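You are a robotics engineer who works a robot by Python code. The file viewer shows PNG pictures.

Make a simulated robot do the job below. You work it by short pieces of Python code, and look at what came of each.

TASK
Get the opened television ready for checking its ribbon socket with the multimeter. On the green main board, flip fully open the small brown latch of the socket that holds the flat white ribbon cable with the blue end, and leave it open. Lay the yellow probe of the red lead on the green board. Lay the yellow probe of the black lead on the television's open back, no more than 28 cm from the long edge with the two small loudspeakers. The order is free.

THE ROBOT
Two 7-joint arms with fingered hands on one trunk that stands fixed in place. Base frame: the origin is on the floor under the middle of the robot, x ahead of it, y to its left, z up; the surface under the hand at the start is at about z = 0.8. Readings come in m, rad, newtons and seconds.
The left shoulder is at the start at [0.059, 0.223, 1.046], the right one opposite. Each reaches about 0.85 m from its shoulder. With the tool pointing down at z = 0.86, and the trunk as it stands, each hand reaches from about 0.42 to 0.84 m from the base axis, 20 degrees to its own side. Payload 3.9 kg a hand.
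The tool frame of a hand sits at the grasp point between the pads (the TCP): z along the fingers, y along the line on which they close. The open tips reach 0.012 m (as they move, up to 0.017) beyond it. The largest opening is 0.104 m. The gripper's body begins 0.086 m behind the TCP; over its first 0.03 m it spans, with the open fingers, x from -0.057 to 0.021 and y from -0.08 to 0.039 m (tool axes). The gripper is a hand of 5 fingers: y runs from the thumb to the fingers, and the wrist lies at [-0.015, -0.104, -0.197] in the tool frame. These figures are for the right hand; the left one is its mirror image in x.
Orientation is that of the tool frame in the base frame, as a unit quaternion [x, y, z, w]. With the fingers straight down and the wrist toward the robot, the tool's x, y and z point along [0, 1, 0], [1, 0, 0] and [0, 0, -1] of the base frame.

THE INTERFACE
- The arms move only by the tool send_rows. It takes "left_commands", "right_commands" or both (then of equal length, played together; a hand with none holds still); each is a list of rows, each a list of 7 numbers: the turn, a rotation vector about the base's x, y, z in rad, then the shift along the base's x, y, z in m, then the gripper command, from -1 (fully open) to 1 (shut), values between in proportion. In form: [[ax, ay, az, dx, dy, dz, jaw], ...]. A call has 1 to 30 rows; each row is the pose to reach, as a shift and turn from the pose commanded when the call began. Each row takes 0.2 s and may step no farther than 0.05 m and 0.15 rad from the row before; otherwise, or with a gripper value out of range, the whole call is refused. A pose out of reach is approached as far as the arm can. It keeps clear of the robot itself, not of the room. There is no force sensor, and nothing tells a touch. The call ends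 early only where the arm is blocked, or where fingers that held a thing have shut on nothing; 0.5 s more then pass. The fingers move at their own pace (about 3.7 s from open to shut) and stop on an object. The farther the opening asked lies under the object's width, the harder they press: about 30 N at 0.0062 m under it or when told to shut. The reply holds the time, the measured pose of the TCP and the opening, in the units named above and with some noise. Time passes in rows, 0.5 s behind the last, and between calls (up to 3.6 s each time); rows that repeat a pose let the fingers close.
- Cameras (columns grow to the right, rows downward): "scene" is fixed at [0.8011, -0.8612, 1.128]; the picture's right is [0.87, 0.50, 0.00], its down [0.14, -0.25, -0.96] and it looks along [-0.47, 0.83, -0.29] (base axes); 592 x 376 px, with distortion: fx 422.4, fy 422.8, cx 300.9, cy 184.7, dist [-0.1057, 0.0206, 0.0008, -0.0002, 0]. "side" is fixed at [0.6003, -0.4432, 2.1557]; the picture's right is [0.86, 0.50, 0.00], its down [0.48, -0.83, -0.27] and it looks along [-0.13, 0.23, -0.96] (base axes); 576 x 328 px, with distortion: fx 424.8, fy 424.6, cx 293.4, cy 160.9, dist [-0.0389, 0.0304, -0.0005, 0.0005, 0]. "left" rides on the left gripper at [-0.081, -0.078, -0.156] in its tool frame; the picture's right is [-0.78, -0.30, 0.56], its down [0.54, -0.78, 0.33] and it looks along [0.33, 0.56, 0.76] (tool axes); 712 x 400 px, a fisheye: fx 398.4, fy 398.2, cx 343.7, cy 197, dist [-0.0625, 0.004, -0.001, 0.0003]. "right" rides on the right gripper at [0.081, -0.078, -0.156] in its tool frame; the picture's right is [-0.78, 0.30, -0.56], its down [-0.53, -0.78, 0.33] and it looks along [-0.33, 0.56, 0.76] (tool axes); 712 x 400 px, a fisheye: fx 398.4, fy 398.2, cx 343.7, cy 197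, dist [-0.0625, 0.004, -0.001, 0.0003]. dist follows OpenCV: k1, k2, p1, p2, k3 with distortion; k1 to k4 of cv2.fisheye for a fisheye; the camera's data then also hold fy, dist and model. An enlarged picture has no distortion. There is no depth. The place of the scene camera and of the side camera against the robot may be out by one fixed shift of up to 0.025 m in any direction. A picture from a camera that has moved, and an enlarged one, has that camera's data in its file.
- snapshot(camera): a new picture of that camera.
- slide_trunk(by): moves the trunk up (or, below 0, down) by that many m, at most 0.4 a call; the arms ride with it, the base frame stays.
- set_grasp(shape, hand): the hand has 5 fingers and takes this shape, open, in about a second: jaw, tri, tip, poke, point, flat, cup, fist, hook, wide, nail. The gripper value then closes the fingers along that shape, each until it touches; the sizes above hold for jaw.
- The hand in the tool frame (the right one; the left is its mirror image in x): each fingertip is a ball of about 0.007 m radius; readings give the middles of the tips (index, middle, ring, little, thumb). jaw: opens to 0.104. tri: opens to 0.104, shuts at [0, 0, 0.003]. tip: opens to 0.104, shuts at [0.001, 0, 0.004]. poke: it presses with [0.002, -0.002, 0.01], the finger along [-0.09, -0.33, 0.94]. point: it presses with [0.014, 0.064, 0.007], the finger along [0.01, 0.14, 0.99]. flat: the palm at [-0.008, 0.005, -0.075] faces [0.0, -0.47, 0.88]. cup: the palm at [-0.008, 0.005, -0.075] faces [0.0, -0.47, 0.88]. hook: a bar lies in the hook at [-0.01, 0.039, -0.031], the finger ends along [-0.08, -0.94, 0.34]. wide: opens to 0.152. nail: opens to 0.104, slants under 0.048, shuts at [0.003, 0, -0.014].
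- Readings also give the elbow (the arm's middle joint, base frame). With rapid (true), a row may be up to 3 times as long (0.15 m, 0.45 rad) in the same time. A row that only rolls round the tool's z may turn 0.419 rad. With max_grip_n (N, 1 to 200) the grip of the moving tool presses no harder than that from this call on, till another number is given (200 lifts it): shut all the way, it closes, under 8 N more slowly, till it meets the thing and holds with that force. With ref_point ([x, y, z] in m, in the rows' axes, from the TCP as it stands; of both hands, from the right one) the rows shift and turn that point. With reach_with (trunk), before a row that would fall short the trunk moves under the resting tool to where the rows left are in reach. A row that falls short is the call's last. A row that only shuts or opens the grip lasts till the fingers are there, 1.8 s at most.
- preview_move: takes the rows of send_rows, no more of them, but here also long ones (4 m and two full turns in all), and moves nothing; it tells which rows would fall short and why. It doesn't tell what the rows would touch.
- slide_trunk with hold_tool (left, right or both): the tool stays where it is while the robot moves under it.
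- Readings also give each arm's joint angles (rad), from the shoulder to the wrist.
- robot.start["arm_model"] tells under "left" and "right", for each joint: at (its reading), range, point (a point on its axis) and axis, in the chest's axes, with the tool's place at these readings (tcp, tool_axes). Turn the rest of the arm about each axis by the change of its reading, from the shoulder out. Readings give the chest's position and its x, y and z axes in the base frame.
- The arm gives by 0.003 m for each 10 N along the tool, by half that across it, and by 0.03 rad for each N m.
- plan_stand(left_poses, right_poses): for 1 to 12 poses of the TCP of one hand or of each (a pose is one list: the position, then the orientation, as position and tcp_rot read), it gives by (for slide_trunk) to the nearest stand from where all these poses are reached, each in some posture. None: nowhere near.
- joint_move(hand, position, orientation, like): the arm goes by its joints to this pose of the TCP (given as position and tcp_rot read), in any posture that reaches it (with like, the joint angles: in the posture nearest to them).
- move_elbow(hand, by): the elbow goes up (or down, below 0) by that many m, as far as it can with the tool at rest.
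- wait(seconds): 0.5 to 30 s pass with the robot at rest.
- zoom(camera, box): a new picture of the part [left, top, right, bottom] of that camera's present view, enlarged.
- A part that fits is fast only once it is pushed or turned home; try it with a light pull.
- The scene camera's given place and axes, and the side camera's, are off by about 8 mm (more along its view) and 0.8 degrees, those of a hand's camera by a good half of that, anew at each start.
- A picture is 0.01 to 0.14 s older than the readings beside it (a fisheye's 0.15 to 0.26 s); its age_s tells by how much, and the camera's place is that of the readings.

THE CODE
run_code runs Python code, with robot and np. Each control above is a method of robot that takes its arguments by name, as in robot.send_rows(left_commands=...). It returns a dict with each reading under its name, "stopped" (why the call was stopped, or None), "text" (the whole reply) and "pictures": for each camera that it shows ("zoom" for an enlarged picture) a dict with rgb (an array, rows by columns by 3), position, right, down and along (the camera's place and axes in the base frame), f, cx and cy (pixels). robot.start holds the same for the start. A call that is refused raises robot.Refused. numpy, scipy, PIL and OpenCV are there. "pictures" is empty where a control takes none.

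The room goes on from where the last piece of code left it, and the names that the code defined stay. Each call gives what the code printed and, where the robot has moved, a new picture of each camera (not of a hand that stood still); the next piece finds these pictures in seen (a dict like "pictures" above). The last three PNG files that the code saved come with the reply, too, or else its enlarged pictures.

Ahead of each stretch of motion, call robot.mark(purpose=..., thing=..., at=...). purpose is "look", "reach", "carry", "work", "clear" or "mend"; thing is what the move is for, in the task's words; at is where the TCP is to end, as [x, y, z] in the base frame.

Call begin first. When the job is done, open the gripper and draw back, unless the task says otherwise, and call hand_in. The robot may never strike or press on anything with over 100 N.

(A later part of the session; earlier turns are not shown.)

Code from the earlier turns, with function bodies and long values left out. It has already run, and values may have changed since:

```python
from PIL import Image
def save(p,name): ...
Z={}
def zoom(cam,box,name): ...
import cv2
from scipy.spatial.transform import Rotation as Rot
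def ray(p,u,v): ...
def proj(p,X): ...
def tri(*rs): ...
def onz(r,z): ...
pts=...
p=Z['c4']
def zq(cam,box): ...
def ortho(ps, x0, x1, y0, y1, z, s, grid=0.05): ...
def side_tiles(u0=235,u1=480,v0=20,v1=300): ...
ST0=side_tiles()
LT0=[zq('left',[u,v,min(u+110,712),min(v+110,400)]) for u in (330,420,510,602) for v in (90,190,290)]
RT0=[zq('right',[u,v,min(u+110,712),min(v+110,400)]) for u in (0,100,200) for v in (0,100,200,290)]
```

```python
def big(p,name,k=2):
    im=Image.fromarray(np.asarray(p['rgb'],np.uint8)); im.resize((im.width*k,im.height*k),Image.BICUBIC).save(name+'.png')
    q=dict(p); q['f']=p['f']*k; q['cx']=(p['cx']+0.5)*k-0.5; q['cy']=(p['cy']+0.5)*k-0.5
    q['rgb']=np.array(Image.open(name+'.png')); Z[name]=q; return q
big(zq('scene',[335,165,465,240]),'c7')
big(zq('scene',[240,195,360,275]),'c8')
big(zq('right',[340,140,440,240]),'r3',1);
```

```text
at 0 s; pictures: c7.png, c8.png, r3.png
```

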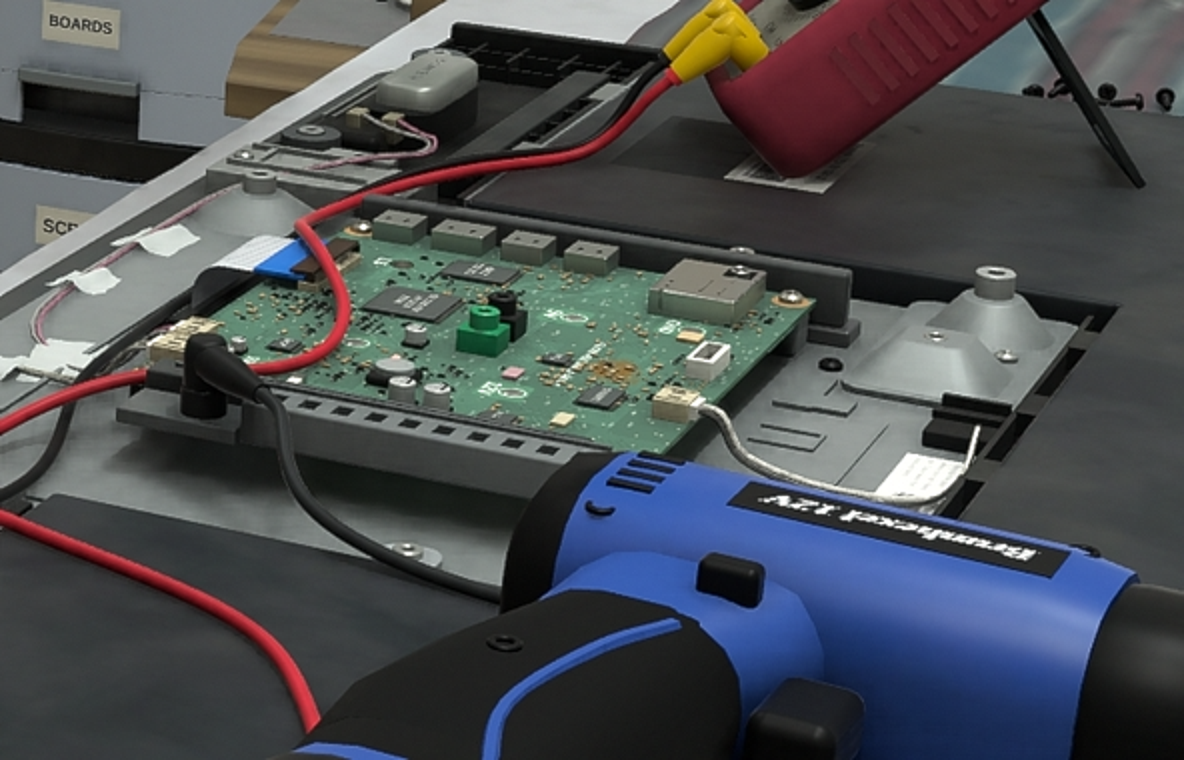

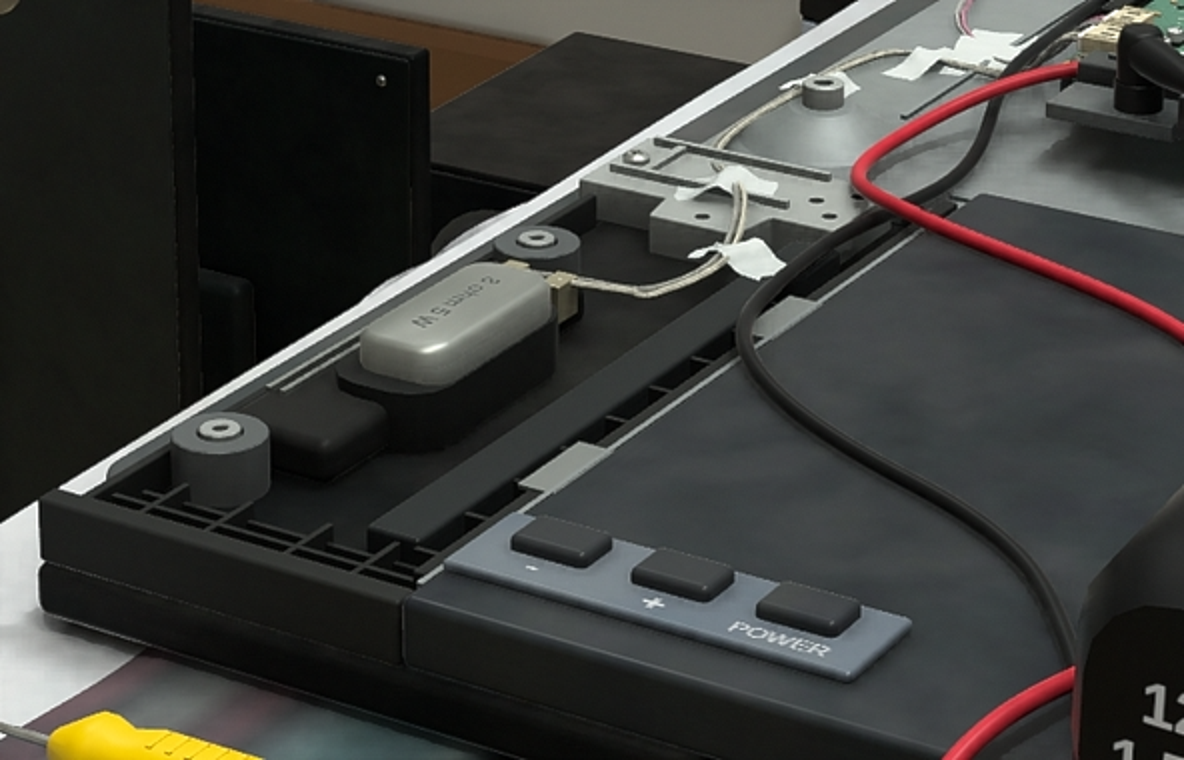

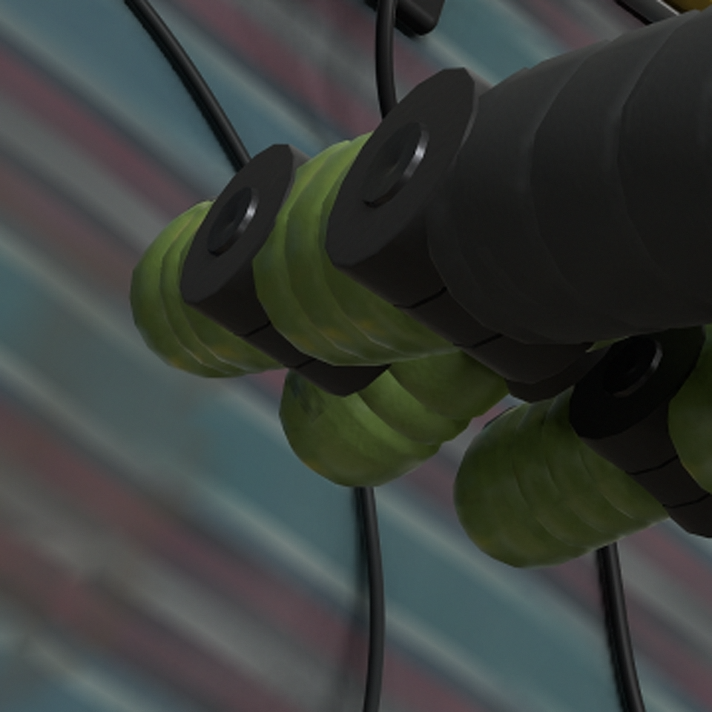

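```python
from scipy.optimize import least_squares
def camR(p):
    M=np.stack([p['right'],p['down'],p['along']],1); U,_,Vt=np.linalg.svd(M); return U@Vt
OBS=[];KN={}
def add(cam,p,name,u,v,sig=0.0006):
    o,d=ray(p,u,v); OBS.append((cam,o,camR(p),camR(p).T@d,name,sig))
def addo(cam,p,name,c,r,x1=0.68,y1=0.16,z=0.825,s=3200,sig=0.0005):
    X=np.array([x1-r/s,y1-c/s,z]);o=np.array(p['position']);d=X-o;d/=np.linalg.norm(d)
    OBS.append((cam,o,camR(p),camR(p).T@d,name,sig))
S,L,R_=ST0[0],LT0[0],RT0[0]
F={ # side,left,right
'scrFL':((177,281),(221,272),None,('c7',790,295)),
'scrFR':((636,293),(691,280),(669,302),None),
'scrNL':((166,671),(214,670),None,('c7',362,227)),
'scrNR':((625,684),(684,679),None,None),
'bossFL':((61,133),(107,119),None,('c7',996,272)),
'bossFR':((806,153),(872,131),(844,152),None),
'sqFL':((205,153),(247,145),(229,162),('c7',937,335)),
'sqFR':((675,165),(723,152),(711,174),None),
'sFL':((149,107),(178,108),(181,127),('c7',1007,354)),
'sFR':((754,123),(783,118),(794,141),None),
'blkL':((225,236),(251,238),(263,260),('c7',830,363)),
'blkR':((678,247),(702,245),(719,270),None),
'postR':((860,386),(903,376),(901,403),('c7',407,549)),
'bossNR':((762,838),(819,833),(803,864),('c8',823,82)),
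'bossNL':((42,818),(87,822),None,('c7',260,174)),
'green':((424,472),(490,461),(444,482),('c7',486,311)),
'v12':((526,415),(575,407),(558,431),('c7',512,392)),
'gnd':((299,333),(344,326),(325,347),None),
'pink':((486,428),(537,419),(516,443),('c7',513,371)),
'cream':((573,360),(625,350),(606,373),('c7',563,417)),
'cap1':((597,454),(662,442),(628,466),('c7',437,388)),
'h1':((952,739),None,(997,764),('c8',829,216)),
'h2':((930,760),None,(974,786),('c8',816,200)),
'h3':((997,815),None,(1043,842),('c8',702,216)),
'sp1':((1107,886),None,None,('c8',537,237)),
}
for k,(s,l,r,c) in F.items():
    if s: addo('side',S,k,*s)
    if l: addo('left',L,k,*l)
    if r: addo('right',R_,k,*r)
    if c: add('scene',Z[c[0]],k,*c[1:])
addo('right',R_,'sp1',125,921,y1=-0.16,z=0.806)
addo('right',R_,'plus',618,552,y1=-0.16,z=0.806); add('scene',Z['c8'],'plus',653,603)
add('right',Z['r2'],'sp2',535,600); add('scene',Z['c8'],'sp2',220,428)
cn={'r':'right','s':'side','c':'scene','l':'left'}
pts2={k:pts[k] for k in ('red_back','blk_back','blk_tip','blk_nose','red_tip','red_nose')}
pts2['red_tip']=pts2['red_tip']+[('r2',679,617)]
pts2['latchFL']=[('l2',59,239),('c4',370,120),('s4',342,136)]
pts2['latchFR']=[('l2',324,153),('c4',295,170),('s4',273,247)]
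pts2['latchNR']=[('l2',365,205),('c4',256,164),('s4',249,233)]
pts2['latchNL']=[('l2',95,291),('c4',333,114),('s4',317,122)]
pts2['blueNR']=[('l2',430,286),('c4',198,163),('s4',211,213)]
for k,v in pts2.items():
    for n,u,w in v: add(cn[n[0]],Z[n],k,u,w)
def tipsW(st,h):
    return np.array(st[h+'_position'])+Rot.from_quat(st[h+'_tcp_rot']).apply(np.array(st[h+'_fingertips']))
tl=tipsW(robot.start,'left');tr=tipsW(robot.start,'right')
KN.update(Lth=tl[4],Lin=tl[0],Rth=tr[4],Rin=tr[0],Rmi=tr[1],Rri=tr[2],Rli=tr[3])
add('scene',Z['c5'],'Lth',114,266,0.001);add('scene',Z['c5'],'Lin',439,283,0.001)
add('scene',Z['c6'],'Rth',77,268,0.001);add('scene',Z['c6'],'Rli',399,212,0.001);add('scene',Z['c6'],'Rri',429,292,0.001)
add('right',Z['r3'],'Rin',213,294,0.001);add('right',Z['r3'],'Rmi',358,408,0.001);add('right',Z['r3'],'Rri',531,491,0.001)
add('left',Z['l3'],'Lth',385,385,0.0015)
CAMS=['scene','side','left','right']
CAL={c:np.zeros(6) for c in CAMS};PT={}
def cray(cam,o,R,dc,cal=None):
    c=(cal or CAL)[cam]
    return o+R@c[3:], R@Rot.from_rotvec(c[:3]).apply(dc)
def BA(verbose=True):
    names=sorted({o[4] for o in OBS if o[4] not in KN and sum(q[4]==o[4] for q in OBS)>1})
    obs=[o for o in OBS if o[4] in names or o[4] in KN]
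    X0=[PT[n] if n in PT else tri(*[cray(*o[:4]) for o in obs if o[4]==n])[0] for n in names]
    ci=np.array([CAMS.index(o[0]) for o in obs]);O=np.array([o[1] for o in obs]);Rm=np.array([o[2] for o in obs]);D=np.array([o[3] for o in obs]);sg=np.array([o[5] for o in obs])
    kn=list(KN);idx=np.array([names.index(o[4]) if o[4] in names else len(names)+kn.index(o[4]) for o in obs]);KX=np.array([KN[k] for k in kn])
    def err(x):
        C=x[:24].reshape(4,6);P=np.vstack([x[27:].reshape(-1,3),KX])[idx]
        o=O+np.einsum('nij,nj->ni',Rm,C[ci,3:]);d=np.einsum('nij,nj->ni',Rm,Rot.from_rotvec(C[ci,:3]).apply(D))
        e=P-o;return e-d*(e*d).sum(1)[:,None]
    Rs={c:camR(robot.start['pictures'][c]) for c in CAMS}
    def f(x):
        C=x[:24].reshape(4,6);sh=x[24:27]
        pr=[sh/0.01]
        for i,c in enumerate(CAMS):
            if i<2: pr+= [C[i,:3]/0.009,(C[i,3:]-Rs[c].T@sh)/np.array([0.005,0.005,0.008])]
            else: pr+=[C[i,:3]/0.005,C[i,3:]/np.array([0.003,0.003,0.004])]
        return np.concatenate([(err(x)/sg[:,None]).ravel()]+pr)
    x0=np.concatenate([np.concatenate([CAL[c] for c in CAMS]),np.zeros(3),np.ravel(X0)])
    r=least_squares(f,x0,loss='soft_l1',f_scale=2,x_scale=0.001)
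    for i,c in enumerate(CAMS): CAL[c]=r.x[6*i:6*i+6]
    for n,P in zip(names,r.x[27:].reshape(-1,3)): PT[n]=P
    e=np.linalg.norm(err(r.x),axis=1)
    print('rms mm',1000*np.sqrt((e**2).mean()),'shift',r.x[24:27]); print(CAL)
    print([(o[0],o[4],round(1000*k,1)) for o,k in zip(obs,e) if k>0.0009])
    if verbose:
        for n in names: print(n,PT[n])
BA()
```

```text
rms mm 0.2824660761377256 shift [ 0.0007 -0.0142  0.0124]
{'scene': array([-0.0032,  0.0014, -0.0047, -0.0076, -0.0092, -0.0315]), 'side': array([ 0.0019, -0.0019, -0.004 , -0.0067,  0.0075, -0.0155]), 'left': array([ 0.0008,  0.0026,  0.0061, -0.0038,  0.0053, -0.0029]), 'right': array([ 0.0009, -0.0032, -0.0002, -0.0049, -0.0039,  0.0031])}
[('scene', 'Rli', np.float64(1.1)), ('scene', 'Rri', np.float64(1.2)), ('left', 'Lth', np.float64(1.4))]
blkL [0.6018 0.0859 0.8194]
blkR [ 0.5988 -0.0577  0.8193]
blk_back [ 0.5949 -0.3991  0.8084]
blk_nose [ 0.4857 -0.4607  0.808 ]
blk_tip [ 0.4697 -0.4698  0.8081]
blueNR [0.4563 0.037  0.8359]
bossFL [0.6336 0.13   0.8379]
bossFR [ 0.6286 -0.103   0.8373]
bossNL [0.4185 0.138  0.8316]
bossNR [ 0.4135 -0.0886  0.8315]
cap1 [ 0.5341 -0.0383  0.8379]
cream [ 0.5633 -0.0289  0.8327]
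gnd [0.5713 0.0577 0.8315]
green [0.5285 0.0147 0.8418]
h1 [ 0.4439 -0.1461  0.8231]
h2 [ 0.4371 -0.139   0.8232]
h3 [ 0.4197 -0.1604  0.8231]
latchFL [0.4744 0.0701 0.8375]
latchFR [0.4737 0.0364 0.8375]
latchNL [0.4675 0.0704 0.8373]
latchNR [0.4668 0.0367 0.8374]
pink [ 0.5419 -0.0016  0.8328]
plus [ 0.5074 -0.3408  0.8296]
postR [ 0.5554 -0.1174  0.8271]
red_back [ 0.5496 -0.4023  0.8088]
red_nose [ 0.4234 -0.4025  0.8092]
red_tip [ 0.4056 -0.4012  0.8078]
sFL [0.6423 0.109  0.8223]
sFR [ 0.6381 -0.0824  0.8222]
scrFL [0.5876 0.0954 0.8334]
scrFR [ 0.5844 -0.0488  0.834 ]
scrNL [0.4651 0.0985 0.8327]
scrNR [ 0.4618 -0.046   0.8341]
sp1 [ 0.3982 -0.1959  0.8259]
sp2 [ 0.3956 -0.3109  0.8253]
sqFL [0.6278 0.0874 0.8312]
sqFR [ 0.6246 -0.0601  0.8307]
v12 [ 0.5458 -0.0137  0.8315]
at 0 s; pictures: none, as the robot has not moved
```

```python
from scipy.spatial.transform import Slerp
from scipy.interpolate import CubicSpline, PchipInterpolator
R0=Rot.from_quat([2**-.5,2**-.5,0,0])
def ori(yaw=0,pitch=0,roll=0):
    # yaw about base z; pitch about tool x; roll about tool y
    return Rot.from_euler('z',yaw,degrees=True)*R0*Rot.from_euler('x',pitch,degrees=True)*Rot.from_euler('y',roll,degrees=True)
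CMD={h:[np.array(robot.start[h+'_position'],float),R0,-1.0] for h in('left','right')}
def jw(op): return float(np.clip(1-op/0.052,-1,1))
def rows_abs(h,poses):
    p0,r0,_=CMD[h]
    return [[*map(float,(r*r0.inv()).as_rotvec()),*map(float,np.array(p)-p0),float(j)] for p,r,j in poses]
def prev(h,poses):
    r=robot.preview_move(**{h+'_commands':rows_abs(h,poses)}); print(r['text'])
prev('right',[([0.5,-0.4024,0.88],ori(90),0),([0.5,-0.4024,0.812],ori(90),0),([0.53,-0.42,1.08],ori(60),0),([0.56,-0.005,0.9],ori(9),0),([0.56,-0.005,0.843],ori(9),0)])
prev('right',[([0.535,-0.433,0.88],ori(119),0),([0.535,-0.433,0.812],ori(119),0),([0.53,-0.35,0.9],ori(100),0),([0.53,-0.22,0.84],ori(70),0)])
prev('right',[([0.535,-0.433,0.88],ori(-61),0),([0.535,-0.433,0.812],ori(-61),0)])
prev('left',[([0.48,0.053,0.88],ori(0),0),([0.48,0.053,0.83],ori(0),0)])
prev('left',[([0.48,0.053,0.88],ori(0,-20),0),([0.48,0.053,0.83],ori(0,-20),0)])
print(ori(0,-20).as_matrix())
```

```text
every row is in reach
right fingertips at the last pose, as now bent (base frame): [[0.615, 0.011, 0.842], [0.619, -0.006, 0.841], [0.622, -0.023, 0.845], [0.622, -0.038, 0.864], [0.501, -0.014, 0.843]]
every row is in reach
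right fingertips at the last pose, as now bent (base frame): [[0.543, -0.163, 0.839], [0.559, -0.168, 0.838], [0.575, -0.174, 0.842], [0.589, -0.181, 0.861], [0.509, -0.275, 0.84]]
every row is in reach
right fingertips at the last pose, as now bent (base frame): [[0.567, -0.48, 0.811], [0.553, -0.489, 0.81], [0.538, -0.498, 0.814], [0.524, -0.503, 0.833], [0.505, -0.381, 0.812]]
every row is in reach
left fingertips at the last pose, as now bent (base frame): [[0.536, 0.048, 0.827], [0.537, 0.065, 0.826], [0.538, 0.082, 0.83], [0.535, 0.097, 0.849], [0.419, 0.054, 0.829]]
every row is in reach
left fingertips at the last pose, as now bent (base frame): [[0.534, 0.048, 0.847], [0.535, 0.065, 0.847], [0.535, 0.082, 0.851], [0.525, 0.097, 0.868], [0.423, 0.054, 0.808]]
[[ 0.      0.9397  0.342 ]
 [ 1.      0.      0.    ]
 [ 0.      0.342  -0.9397]]
at 0 s; pictures: scene, side
```

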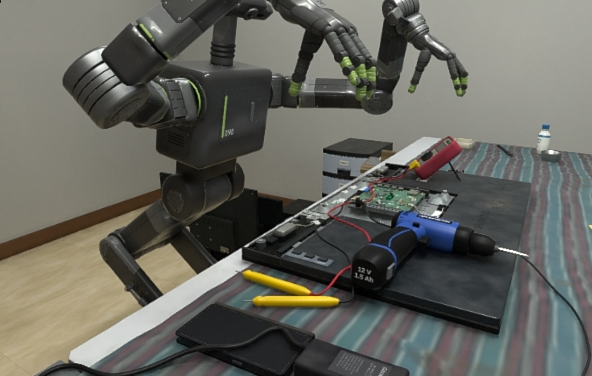

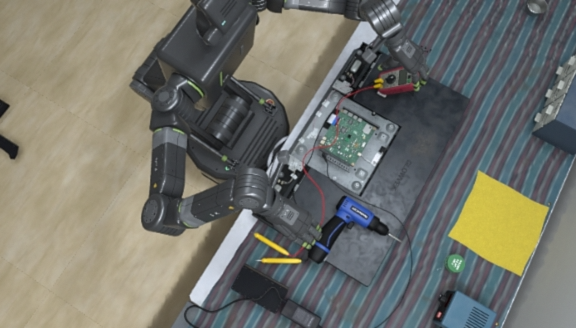

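```python
def ease(n,a=0.25,b=0.25):
    t=np.linspace(0,1,2001); v=np.minimum(1,np.minimum(t/a if a else 1,(1-t)/b if b else 1))*np.ones_like(t); s=np.cumsum(v); s=(s-s[0])/(s[-1]-s[0])
    return np.interp(np.arange(1,n+1)/n,t,s)
def path(h,wps,n,jaw=None,ts=None,a=0.25,b=0.25,jaw_ramp=False):
    p0,r0,j0=CMD[h]
    P=np.array([p0]+[np.array(w[0],float) for w in wps]); Rs=Rot.concatenate([r0]+[w[1] for w in wps])
    if ts is None:
        d=np.maximum(np.linalg.norm(np.diff(P,axis=0),axis=1)/0.05,(Rs[1:]*Rs[:-1].inv()).magnitude()/0.15)+1e-6
        ts=np.concatenate([[0],np.cumsum(d)/d.sum()]); ts[-1]=1
    s=np.clip(ease(n,a,b),0,1)
    Pp=PchipInterpolator(ts,P)(s); Rr=Slerp(ts,Rs)(s)
    j1=j0 if jaw is None else jaw
    return [(Pp[i],Rr[i],j0+(j1-j0)*s[i] if jaw_ramp else j1) for i in range(n)]
LAST={}
def show(r,h):
    print('t',r['time'],'stopped',r['stopped'])
    print(h,'pos',r[h+'_position'],'cmd',CMD[h][0],'rot err deg',np.degrees((Rot.from_quat(r[h+'_tcp_rot'])*CMD[h][1].inv()).as_rotvec()),'gap',r[h+'_finger_gap'])
    print('tips tool',r[h+'_fingertips']); print('tips base\n',tipsW(r,h)); print('joints',r[h+'_joint angles'],'elbow',r[h+'_elbow'],'chest',r['chest position'])
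def go(h,poses,**kw):
    r=robot.send_rows(**{h+'_commands':rows_abs(h,poses)},**kw)
    CMD[h]=[np.array(poses[-1][0],float),poses[-1][1],poses[-1][2]]
    LAST.update(r); show(r,h)
    if r['stopped']: print(r['text'])
    return r
def chk(h,poses):
    R=np.array(rows_abs(h,poses)); D=np.diff(np.vstack([np.zeros(7),R]),axis=0)
    print('max step',np.linalg.norm(D[:,3:6],axis=1).max(),np.linalg.norm(D[:,:3],axis=1).max())
ps=path('right',[([0.500,-0.4035,0.862],ori(90))],15,jaw=jw(0.028))
chk('right',ps)
robot.mark(purpose='reach',thing='yellow probe of the red lead',at=[0.500,-0.4025,0.813])
r=go('right',ps)
print(r['text'])
```

```text
max step 0.0221679158656642 0.13962634015954656
t 4.2 stopped None
right pos [0.4989, -0.4026, 0.8628] cmd [ 0.5    -0.4035  0.862 ] rot err deg [0.1146 0.1146 0.    ] gap 0.0265
tips tool [[0.0052, 0.0205, 0.0034], [-0.0108, 0.02, 0.0044], [-0.0269, 0.0222, 0.0006], [-0.0418, 0.0239, -0.0117], [0.0002, -0.0218, 0.0024]]
tips base
 [[ 0.4937 -0.3821  0.8595]
 [ 0.5097 -0.3826  0.8584]
 [ 0.5258 -0.3804  0.8622]
 [ 0.5407 -0.3787  0.8745]
 [ 0.4987 -0.4244  0.8604]]
joints [1.461, 1.126, -1.075, 1.255, 2.028, -1.67, -1.395] elbow [0.2141, -0.5119, 1.0134] chest [0.0231, -0.001, 1.0517]
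time: 4.2
left_position: [0.5793, 0.1716, 1.072]
left_tcp_rot: [0.707, 0.707, 0.001, -0.001]
left_finger_gap: 0.1034
left_shape: jaw
left_fingertips: [[-0.0053, 0.0587, 0.0027], [0.0105, 0.0594, 0.0034], [0.0272, 0.06, 0.0004], [0.0429, 0.0575, -0.0191], [0.0001, -0.0586, 0.0021]]
left_joint angles: [1.672, 0.438, -0.667, 1.587, 0.86, -2.016, 0.677]
left_elbow: [0.363, 0.3514, 1.0392]
right_position: [0.4989, -0.4026, 0.8628]
right_tcp_rot: [0.0, 1.0, 0.001, -0.001]
right_finger_gap: 0.0265
right_shape: jaw
right_fingertips: [[0.0052, 0.0205, 0.0034], [-0.0108, 0.02, 0.0044], [-0.0269, 0.0222, 0.0006], [-0.0418, 0.0239, -0.0117], [0.0002, -0.0218, 0.0024]]
right_joint angles: [1.461, 1.126, -1.075, 1.255, 2.028, -1.67, -1.395]
right_elbow: [0.2141, -0.5119, 1.0134]
right joints allow a turn about the tool's z of: [4.189, -1.571]
trunk travel left (down, up): [-0.171, 0.22]
chest position: [0.0231, -0.001, 1.0517]
chest axes: [[0.9845, 0.0002, -0.1753], [0.0, 1.0, 0.0012], [0.1753, -0.0012, 0.9845]]
at 4 s; pictures: scene, right, side
```

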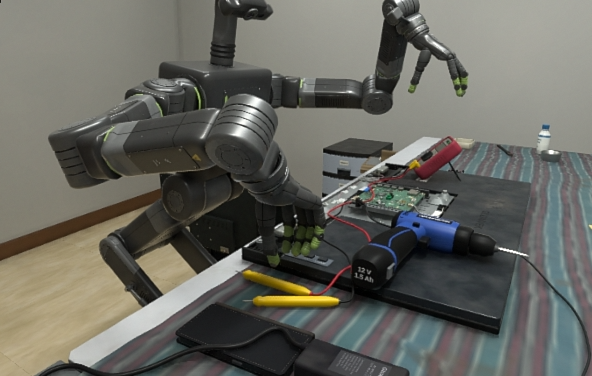

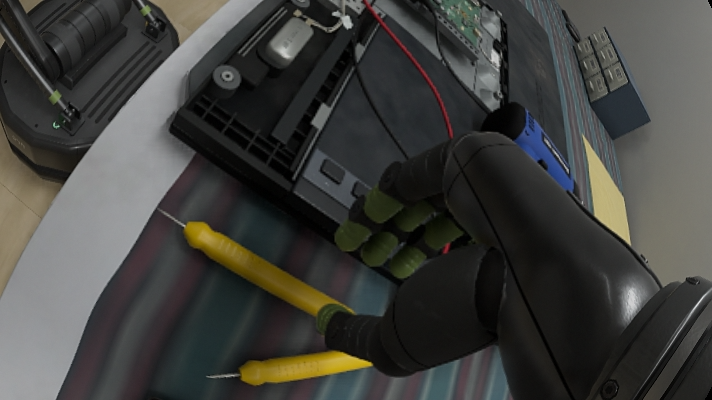

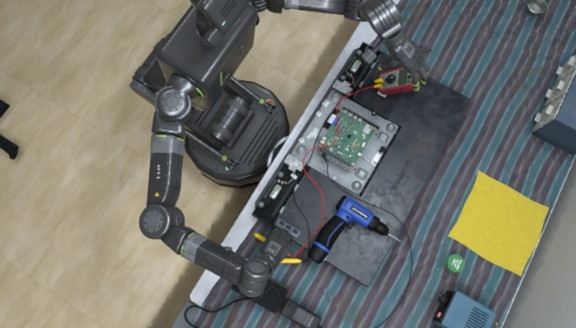

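```python
def cal(cam,p):
    q=dict(p);R=camR(p);c=CAL[cam];M=R@Rot.from_rotvec(c[:3]).as_matrix()
    q['position']=np.array(p['position'])+R@c[3:];q['right'],q['down'],q['along']=M.T;return q
def view(cam,box,name,k=1,marks=None):
    q=big(zq(cam,box),name,k); q['cam']=cam
    if marks is not None:
        im=q['rgb'].copy()
        for X in marks:
            u,v=proj(cal(cam,q),X)
            if abs(u)<5000 and abs(v)<5000: cv2.drawMarker(im,(int(round(u)),int(round(v))),(255,0,255),cv2.MARKER_CROSS,9,1)
        Image.fromarray(im).save(name+'.png')
    return q
def cr(name,u,v):
    q=Z[name]; return ray(cal(q.get('cam') or cn[name[0]],q),u,v)
mk=list(tipsW(LAST,'right'))+list(PT.values())
view('scene',[230,205,370,315],'c9',2,mk)
view('right',[140,60,440,400],'r4',1,mk)
view('side',[240,205,340,285],'s7',2,mk);
```

```text
at 4 s; pictures: c9.png, r4.png, s7.png
```

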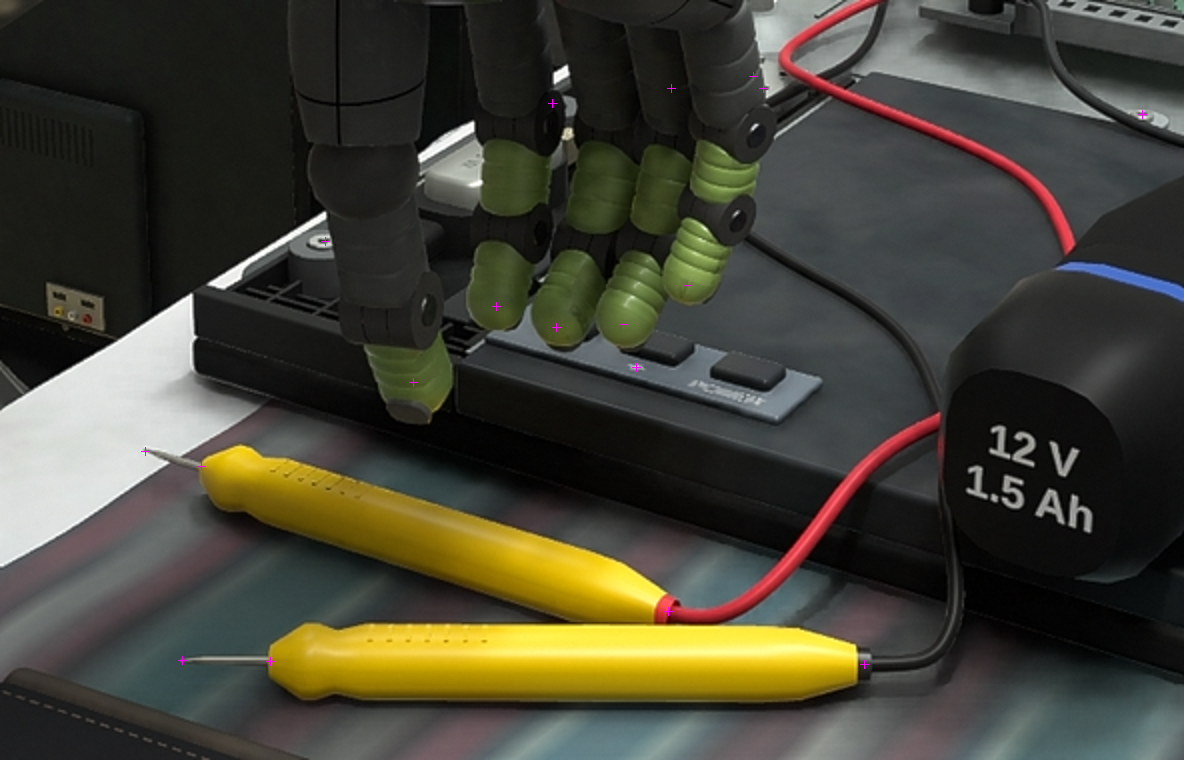

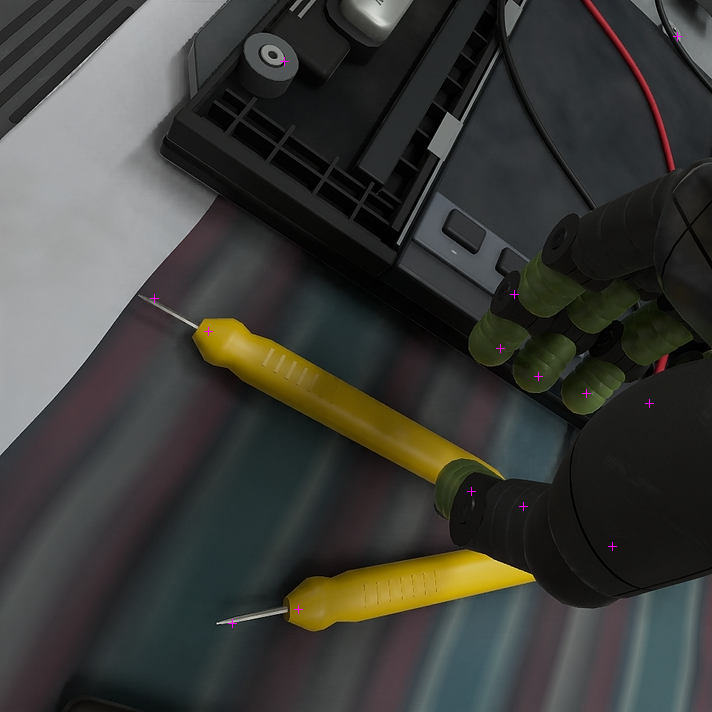

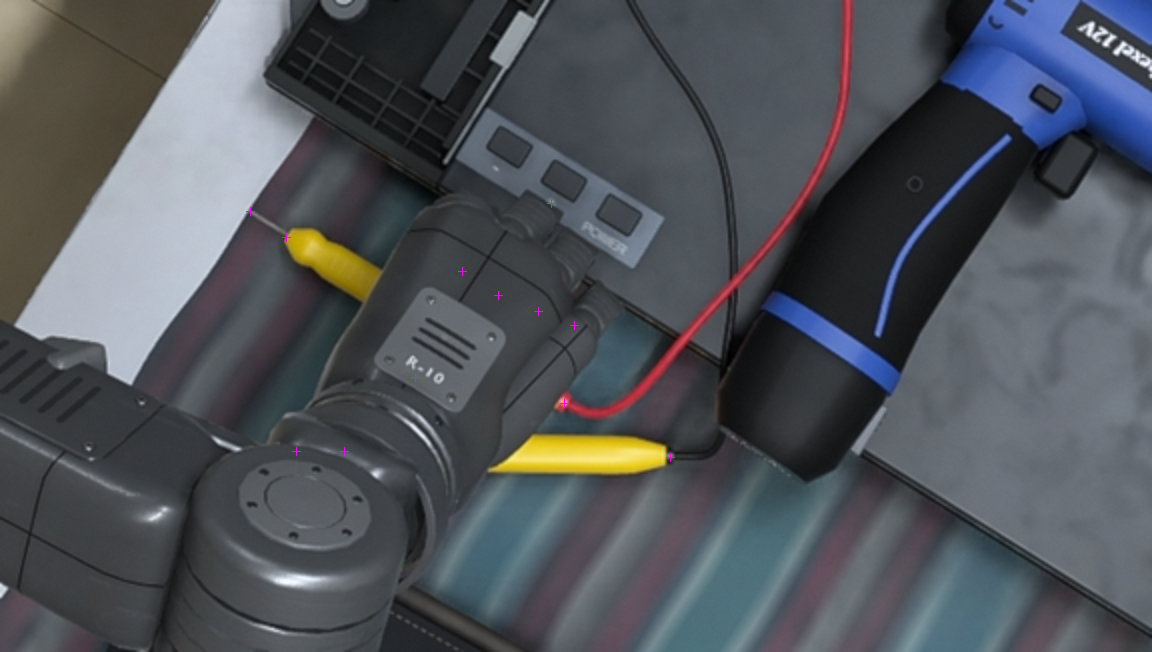

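```python
for i in range(3):
    s=robot.snapshot(camera='right'); print(s.get('right_position'),s.get('right_tcp_rot'),s['pictures']['right']['position'],s['pictures']['right']['along'])
for n,u,v in [('red_tip',139,295),('red_nose',196,327),('blk_tip',216,624),('blk_nose',287,610),('sp2',273,54)]: add('right',Z['r4'],n,u,v,0.0007)
t=tipsW(LAST,'right'); KN.update(R2in=t[0],R2mi=t[1],R2ri=t[2],R2li=t[3],R2th=t[4])
for n,u,v in [('R2in',497,299),('R2mi',563,316),('R2ri',627,316),('R2li',689,277),('R2th',412,384)]: add('scene',Z['c9'],n,u,v,0.001)
for n,u,v in [('R2in',492,342),('R2mi',536,369),('R2ri',585,391)]: add('right',Z['r4'],n,u,v,0.001)
BA(False)
for k in('red_back','red_nose','red_tip','blk_back','blk_nose','latchNL','latchNR','v12','plus'):print(k,PT[k])
print('tv edge',onz(cr('s7',440,190),0.828),onz(cr('s7',700,352),0.828))
print('mid finger outer',onz(cr('s7',540,197),0.89),'ring',onz(cr('s7',580,238),0.89),'little',onz(cr('s7',605,291),0.9))
# joints seen in the scene picture, cut with the finger's plane
def onx(r,x): o,d=r; return o+d*(x-o[0])/d[0]
def ony(r,y): o,d=r; return o+d*(y-o[1])/d[1]
print('little DIP',onx(cr('c9',738,219),0.548),'PIP',onx(cr('c9',757,134),0.548))
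print('index DIP',onx(cr('r4',507,295),0.486),'PIP',onx(cr('r4',562,240),0.486))
print('mid DIP',onx(cr('c9',585,245),0.51),'ring DIP',onx(cr('c9',645,250),0.526))
print('table',tri(cr('c9',195,375),cr('r4',163,160)))
```

```text
None None [ 0.4168 -0.4812  1.0196] [ 0.3324  0.5591 -0.7595]
None None [ 0.4168 -0.4812  1.0196] [ 0.3324  0.5591 -0.7595]
None None [ 0.4168 -0.4812  1.0196] [ 0.3324  0.5591 -0.7595]
rms mm 0.4866505333657918 shift [ 0.0025 -0.0173  0.0118]
{'scene': array([-0.0009, -0.0004, -0.0022, -0.0073, -0.0069, -0.0348]), 'side': array([ 0.0045, -0.0028, -0.0033, -0.0067,  0.0112, -0.0176]), 'left': array([-0.0011,  0.0031,  0.0076, -0.0036,  0.005 , -0.0033]), 'right': array([-0.0024, -0.009 ,  0.0001, -0.0027, -0.0034,  0.0048])}
[('scene', 'Rli', np.float64(1.1)), ('scene', 'Rri', np.float64(1.3)), ('right', 'Rin', np.float64(1.9)), ('right', 'Rmi', np.float64(1.4)), ('right', 'Rri', np.float64(1.5)), ('left', 'Lth', np.float64(1.5)), ('scene', 'R2in', np.float64(1.2)), ('scene', 'R2mi', np.float64(1.3)), ('scene', 'R2th', np.float64(2.2)), ('right', 'R2in', np.float64(1.7)), ('right', 'R2mi', np.float64(1.4))]
red_back [ 0.5486 -0.4032  0.8071]
red_nose [ 0.4219 -0.4033  0.8079]
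red_tip [ 0.404  -0.4023  0.8066]
blk_back [ 0.594  -0.4     0.8065]
blk_nose [ 0.4845 -0.4618  0.8064]
latchNL [0.4665 0.0703 0.8368]
latchNR [0.4658 0.0365 0.8368]
v12 [ 0.545  -0.014   0.8305]
plus [ 0.5064 -0.3417  0.8284]
tv edge [ 0.4667 -0.359   0.828 ] [ 0.5844 -0.3615  0.828 ]
mid finger outer [ 0.5062 -0.3472  0.89  ] ring [ 0.5265 -0.3527  0.89  ] little [ 0.5446 -0.3654  0.9   ]
little DIP [ 0.548  -0.3709  0.8875] PIP [ 0.548  -0.3624  0.9045]
index DIP [ 0.486  -0.3728  0.8704] PIP [ 0.486  -0.362   0.8911]
mid DIP [ 0.51   -0.3724  0.8732] ring DIP [ 0.526  -0.3732  0.8759]
table (array([ 0.3846, -0.3573,  0.8023]), [9.597636553877701e-05, 9.597636553873603e-05])
at 4 s; pictures: none, as the robot has not moved
```

```python
ps=path('right',[([0.500,-0.4068,0.835],ori(90,-9)),([0.500,-0.4068,0.8135],ori(90,-9))],6,ts=[0,0.55,1],b=0.45)
r=go('right',ps)
mk=list(tipsW(LAST,'right'))
view('scene',[240,240,350,315],'c10',2,mk)
view('right',[270,160,450,380],'r5',1,mk);
```

```text
t 5.7 stopped None
right pos [0.4993, -0.4059, 0.8157] cmd [ 0.5    -0.4068  0.8135] rot err deg [ 0.1753  0.018  -0.2284] gap 0.0265
tips tool [[0.0052, 0.0205, 0.0034], [-0.0108, 0.02, 0.0044], [-0.0269, 0.0222, 0.0006], [-0.0418, 0.0239, -0.0117], [0.0002, -0.0218, 0.0024]]
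tips base
 [[ 0.4942 -0.3851  0.8156]
 [ 0.5102 -0.3855  0.8145]
 [ 0.5263 -0.384   0.8186]
 [ 0.5412 -0.3843  0.831 ]
 [ 0.499  -0.427   0.8099]]
joints [1.316, 1.11, -1.042, 1.126, 2.147, -1.627, -1.564] elbow [0.2105, -0.5096, 0.99] chest [0.0231, -0.001, 1.0518]
at 6 s; pictures: scene, right, side, c10.png, r5.png
```

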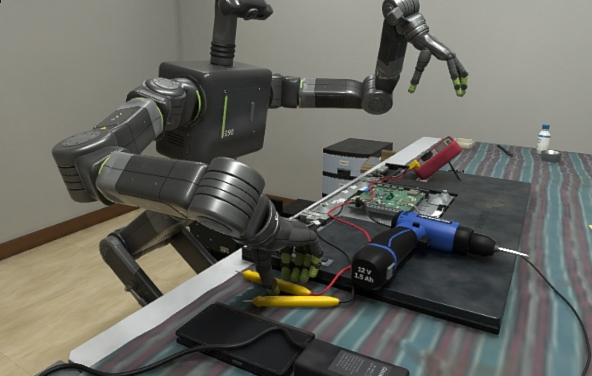

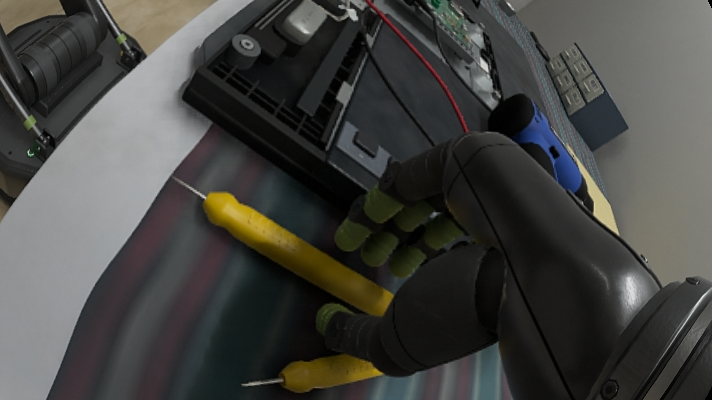

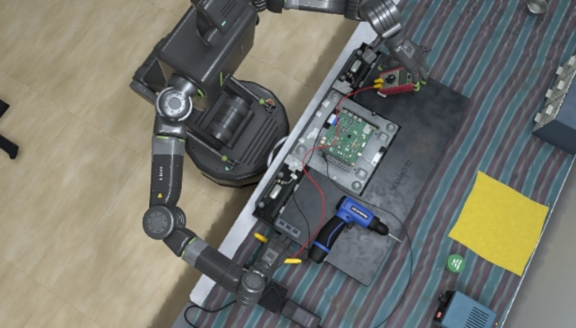

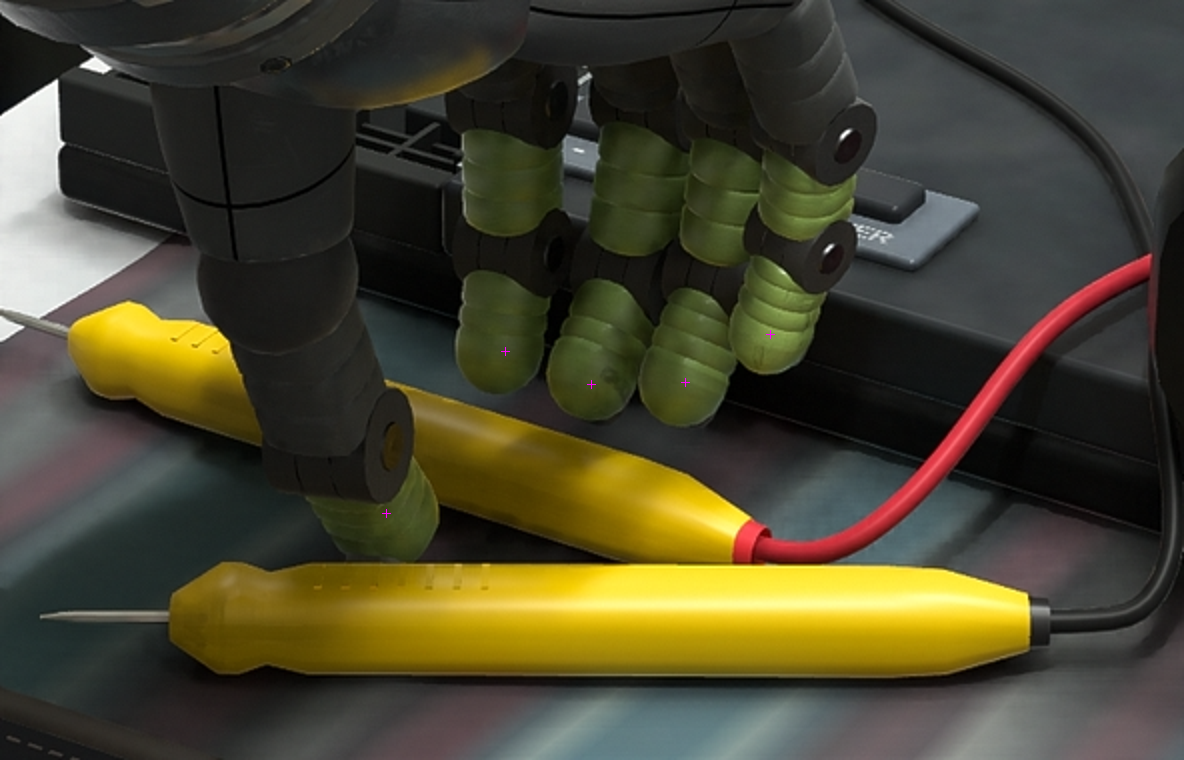

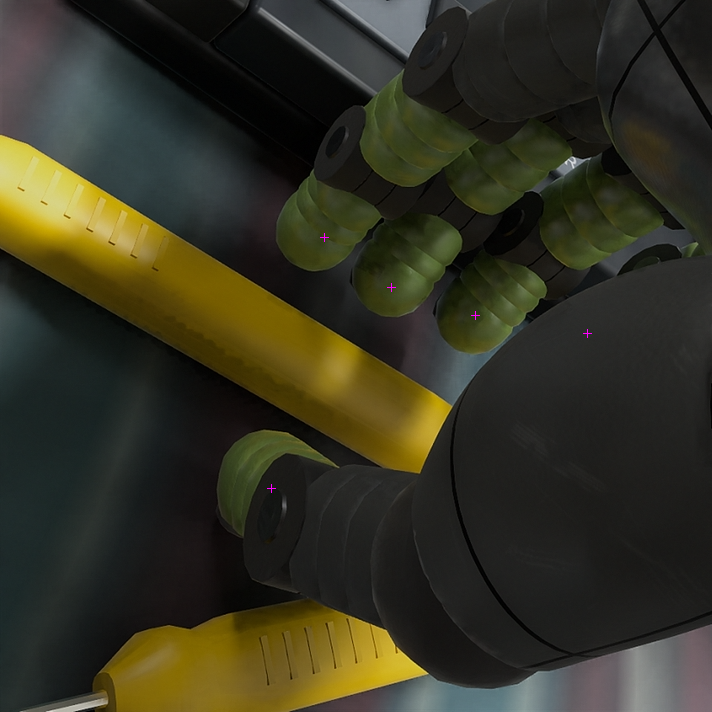

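```python
P=[0.500,-0.4052,0.8105]
ps=[([0.500,-0.406,0.812],ori(90,-6.5),jw(0.0245)),(P,ori(90,-4),jw(0.021)),(P,ori(90,-4),1.0)]
r=go('right',ps,max_grip_n=12)
mk=list(tipsW(LAST,'right'))
view('scene',[240,240,350,315],'c10',2,mk)
view('right',[270,160,450,380],'r5',1,mk);
```

```text
t 7.2 stopped None
right pos [0.4982, -0.4043, 0.8132] cmd [ 0.5    -0.4052  0.8105] rot err deg [ 0.1276 -0.1106 -0.1186] gap 0.0167
tips tool [[0.0057, 0.0141, 0.0029], [-0.0108, 0.0158, 0.0034], [-0.0279, 0.0135, 0.0003], [-0.0427, 0.0128, -0.0125], [0.0005, -0.0086, 0.0009]]
tips base
 [[ 0.4925 -0.39    0.8113]
 [ 0.509  -0.3883  0.811 ]
 [ 0.5261 -0.3909  0.8139]
 [ 0.5409 -0.3925  0.8267]
 [ 0.4977 -0.4128  0.8117]]
joints [1.358, 1.124, -1.101, 1.196, 2.089, -1.587, -1.52] elbow [0.2088, -0.5104, 0.9944] chest [0.0227, -0.0007, 1.0519]
at 7 s; pictures: scene, right, side, c10.png, r5.png
```

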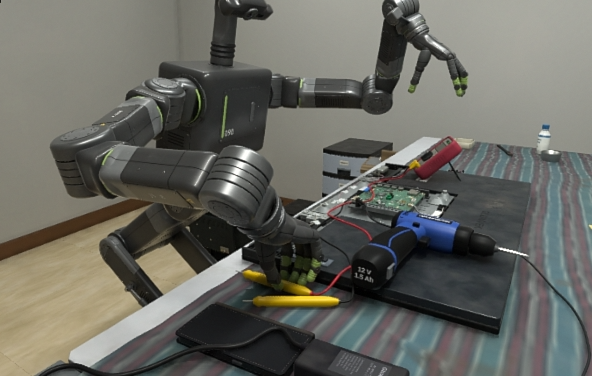

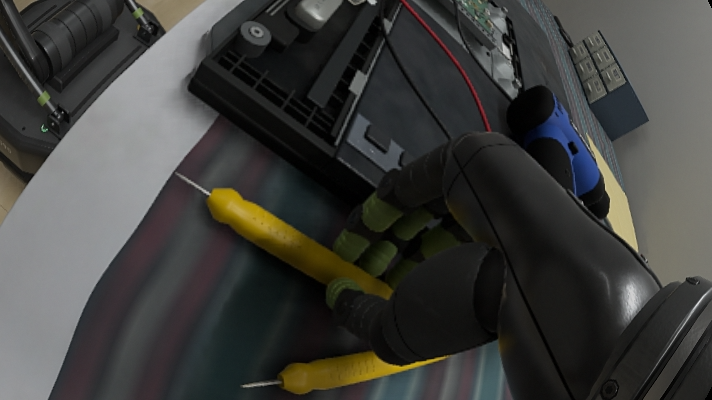

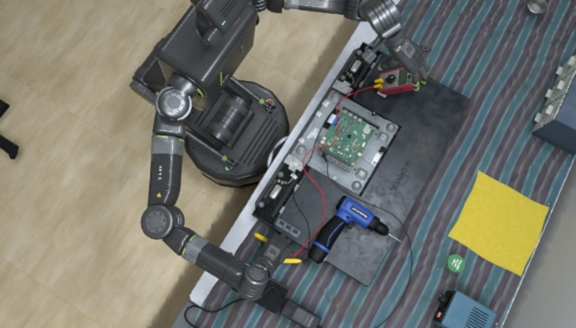

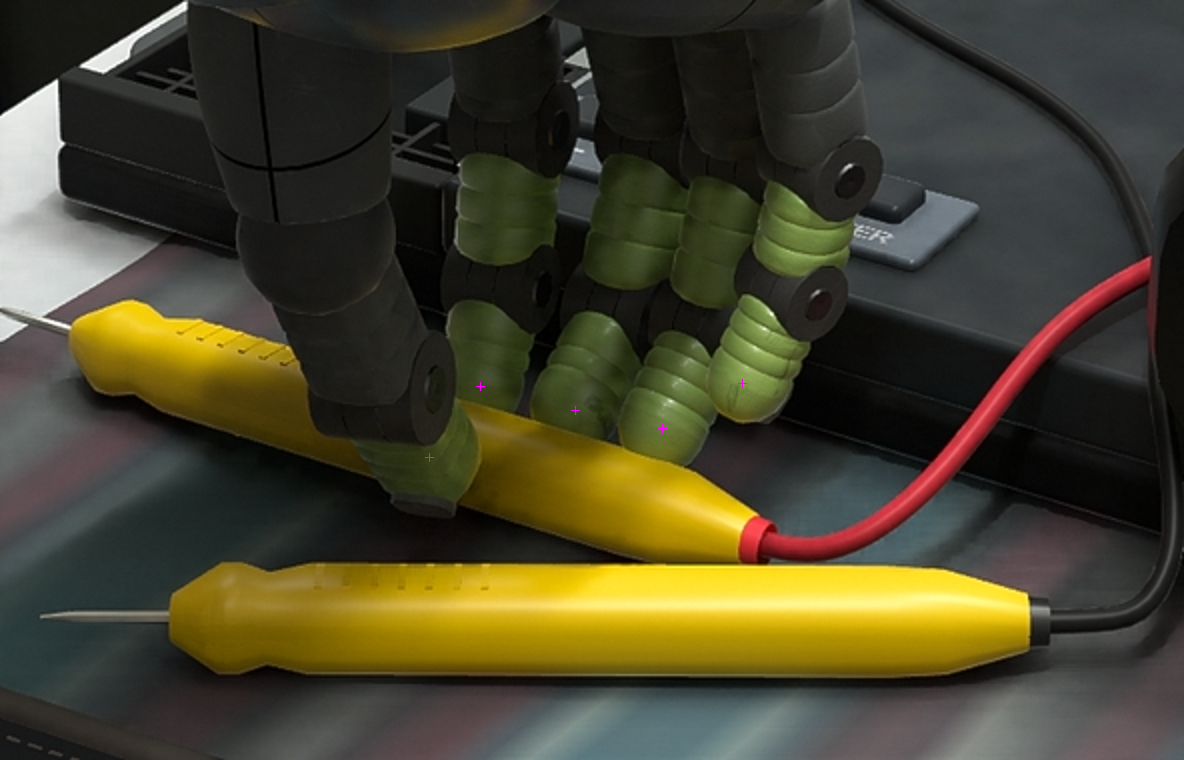

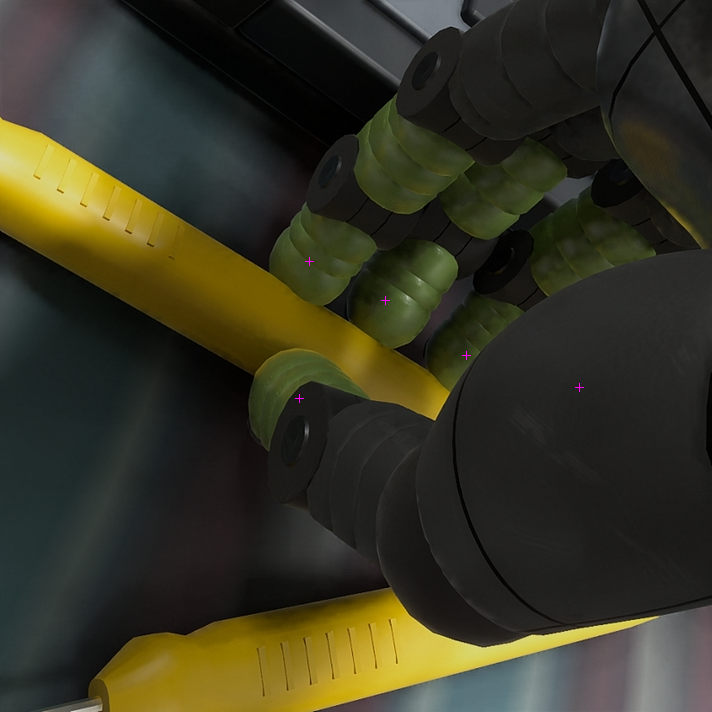

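```python
robot.mark(purpose='carry',thing='yellow probe of the red lead',at=[0.556,-0.003,0.845])
Z['r5a']=Z['r5']
ps=path('right',[([0.500,-0.4062,0.832],ori(90,-4))],3,b=0.1,a=0.5)
r=go('right',ps)
mk=list(tipsW(LAST,'right'))
view('scene',[240,230,350,305],'c10',2,mk)
view('right',[270,160,450,380],'r5',1,mk);
```

```text
t 8.5 stopped stopped in row 3 (right hand): the held thing left the tool; the commanded pose is now the measured one
right pos [0.4978, -0.4066, 0.8348] cmd [ 0.5    -0.4062  0.832 ] rot err deg [-0.1015  0.      0.    ] gap 0.0002
tips tool [[0.0065, 0.007, 0.0045], [-0.0115, 0.0077, 0.0051], [-0.0283, 0.0064, 0.0002], [-0.0419, 0.0056, -0.0115], [-0.0006, -0.0059, 0.0036]]
tips base
 [[ 0.4913 -0.3993  0.8308]
 [ 0.5093 -0.3986  0.8302]
 [ 0.5261 -0.4002  0.835 ]
 [ 0.5397 -0.4018  0.8467]
 [ 0.4984 -0.4122  0.8308]]
joints [1.391, 1.127, -1.084, 1.201, 2.086, -1.625, -1.489] elbow [0.2114, -0.5115, 1.0024] chest [0.023, -0.0011, 1.0518]
time: 8.5
left_position: [0.5793, 0.1716, 1.0721]
left_tcp_rot: [0.707, 0.707, 0.001, -0.001]
left_finger_gap: 0.1034
left_shape: jaw
left_fingertips: [[-0.0053, 0.0587, 0.0027], [0.0105, 0.0594, 0.0034], [0.0272, 0.06, 0.0004], [0.0429, 0.0575, -0.0191], [0.0001, -0.0586, 0.0021]]
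left_joint angles: [1.672, 0.438, -0.667, 1.588, 0.86, -2.016, 0.677]
left_elbow: [0.363, 0.3514, 1.0392]
right_position: [0.4978, -0.4066, 0.8348]
right_tcp_rot: [0.0, 0.999, 0.034, 0.0]
right_finger_gap: 0.0002
right_shape: jaw
right_fingertips: [[0.0065, 0.007, 0.0045], [-0.0115, 0.0077, 0.0051], [-0.0283, 0.0064, 0.0002], [-0.0419, 0.0056, -0.0115], [-0.0006, -0.0059, 0.0036]]
right_joint angles: [1.391, 1.127, -1.084, 1.201, 2.086, -1.625, -1.489]
right_elbow: [0.2114, -0.5115, 1.0024]
right joints allow a turn about the tool's z of: [4.189, -1.571]
trunk travel left (down, up): [-0.171, 0.221]
chest position: [0.023, -0.0011, 1.0518]
chest axes: [[0.9845, 0.0002, -0.1752], [0.0, 1.0, 0.0013], [0.1752, -0.0013, 0.9845]]
stopped in row 3 (right hand): the held thing left the tool; the commanded pose is now the measured one
at 8 s; pictures: scene, right, side, c10.png, r5.png
```

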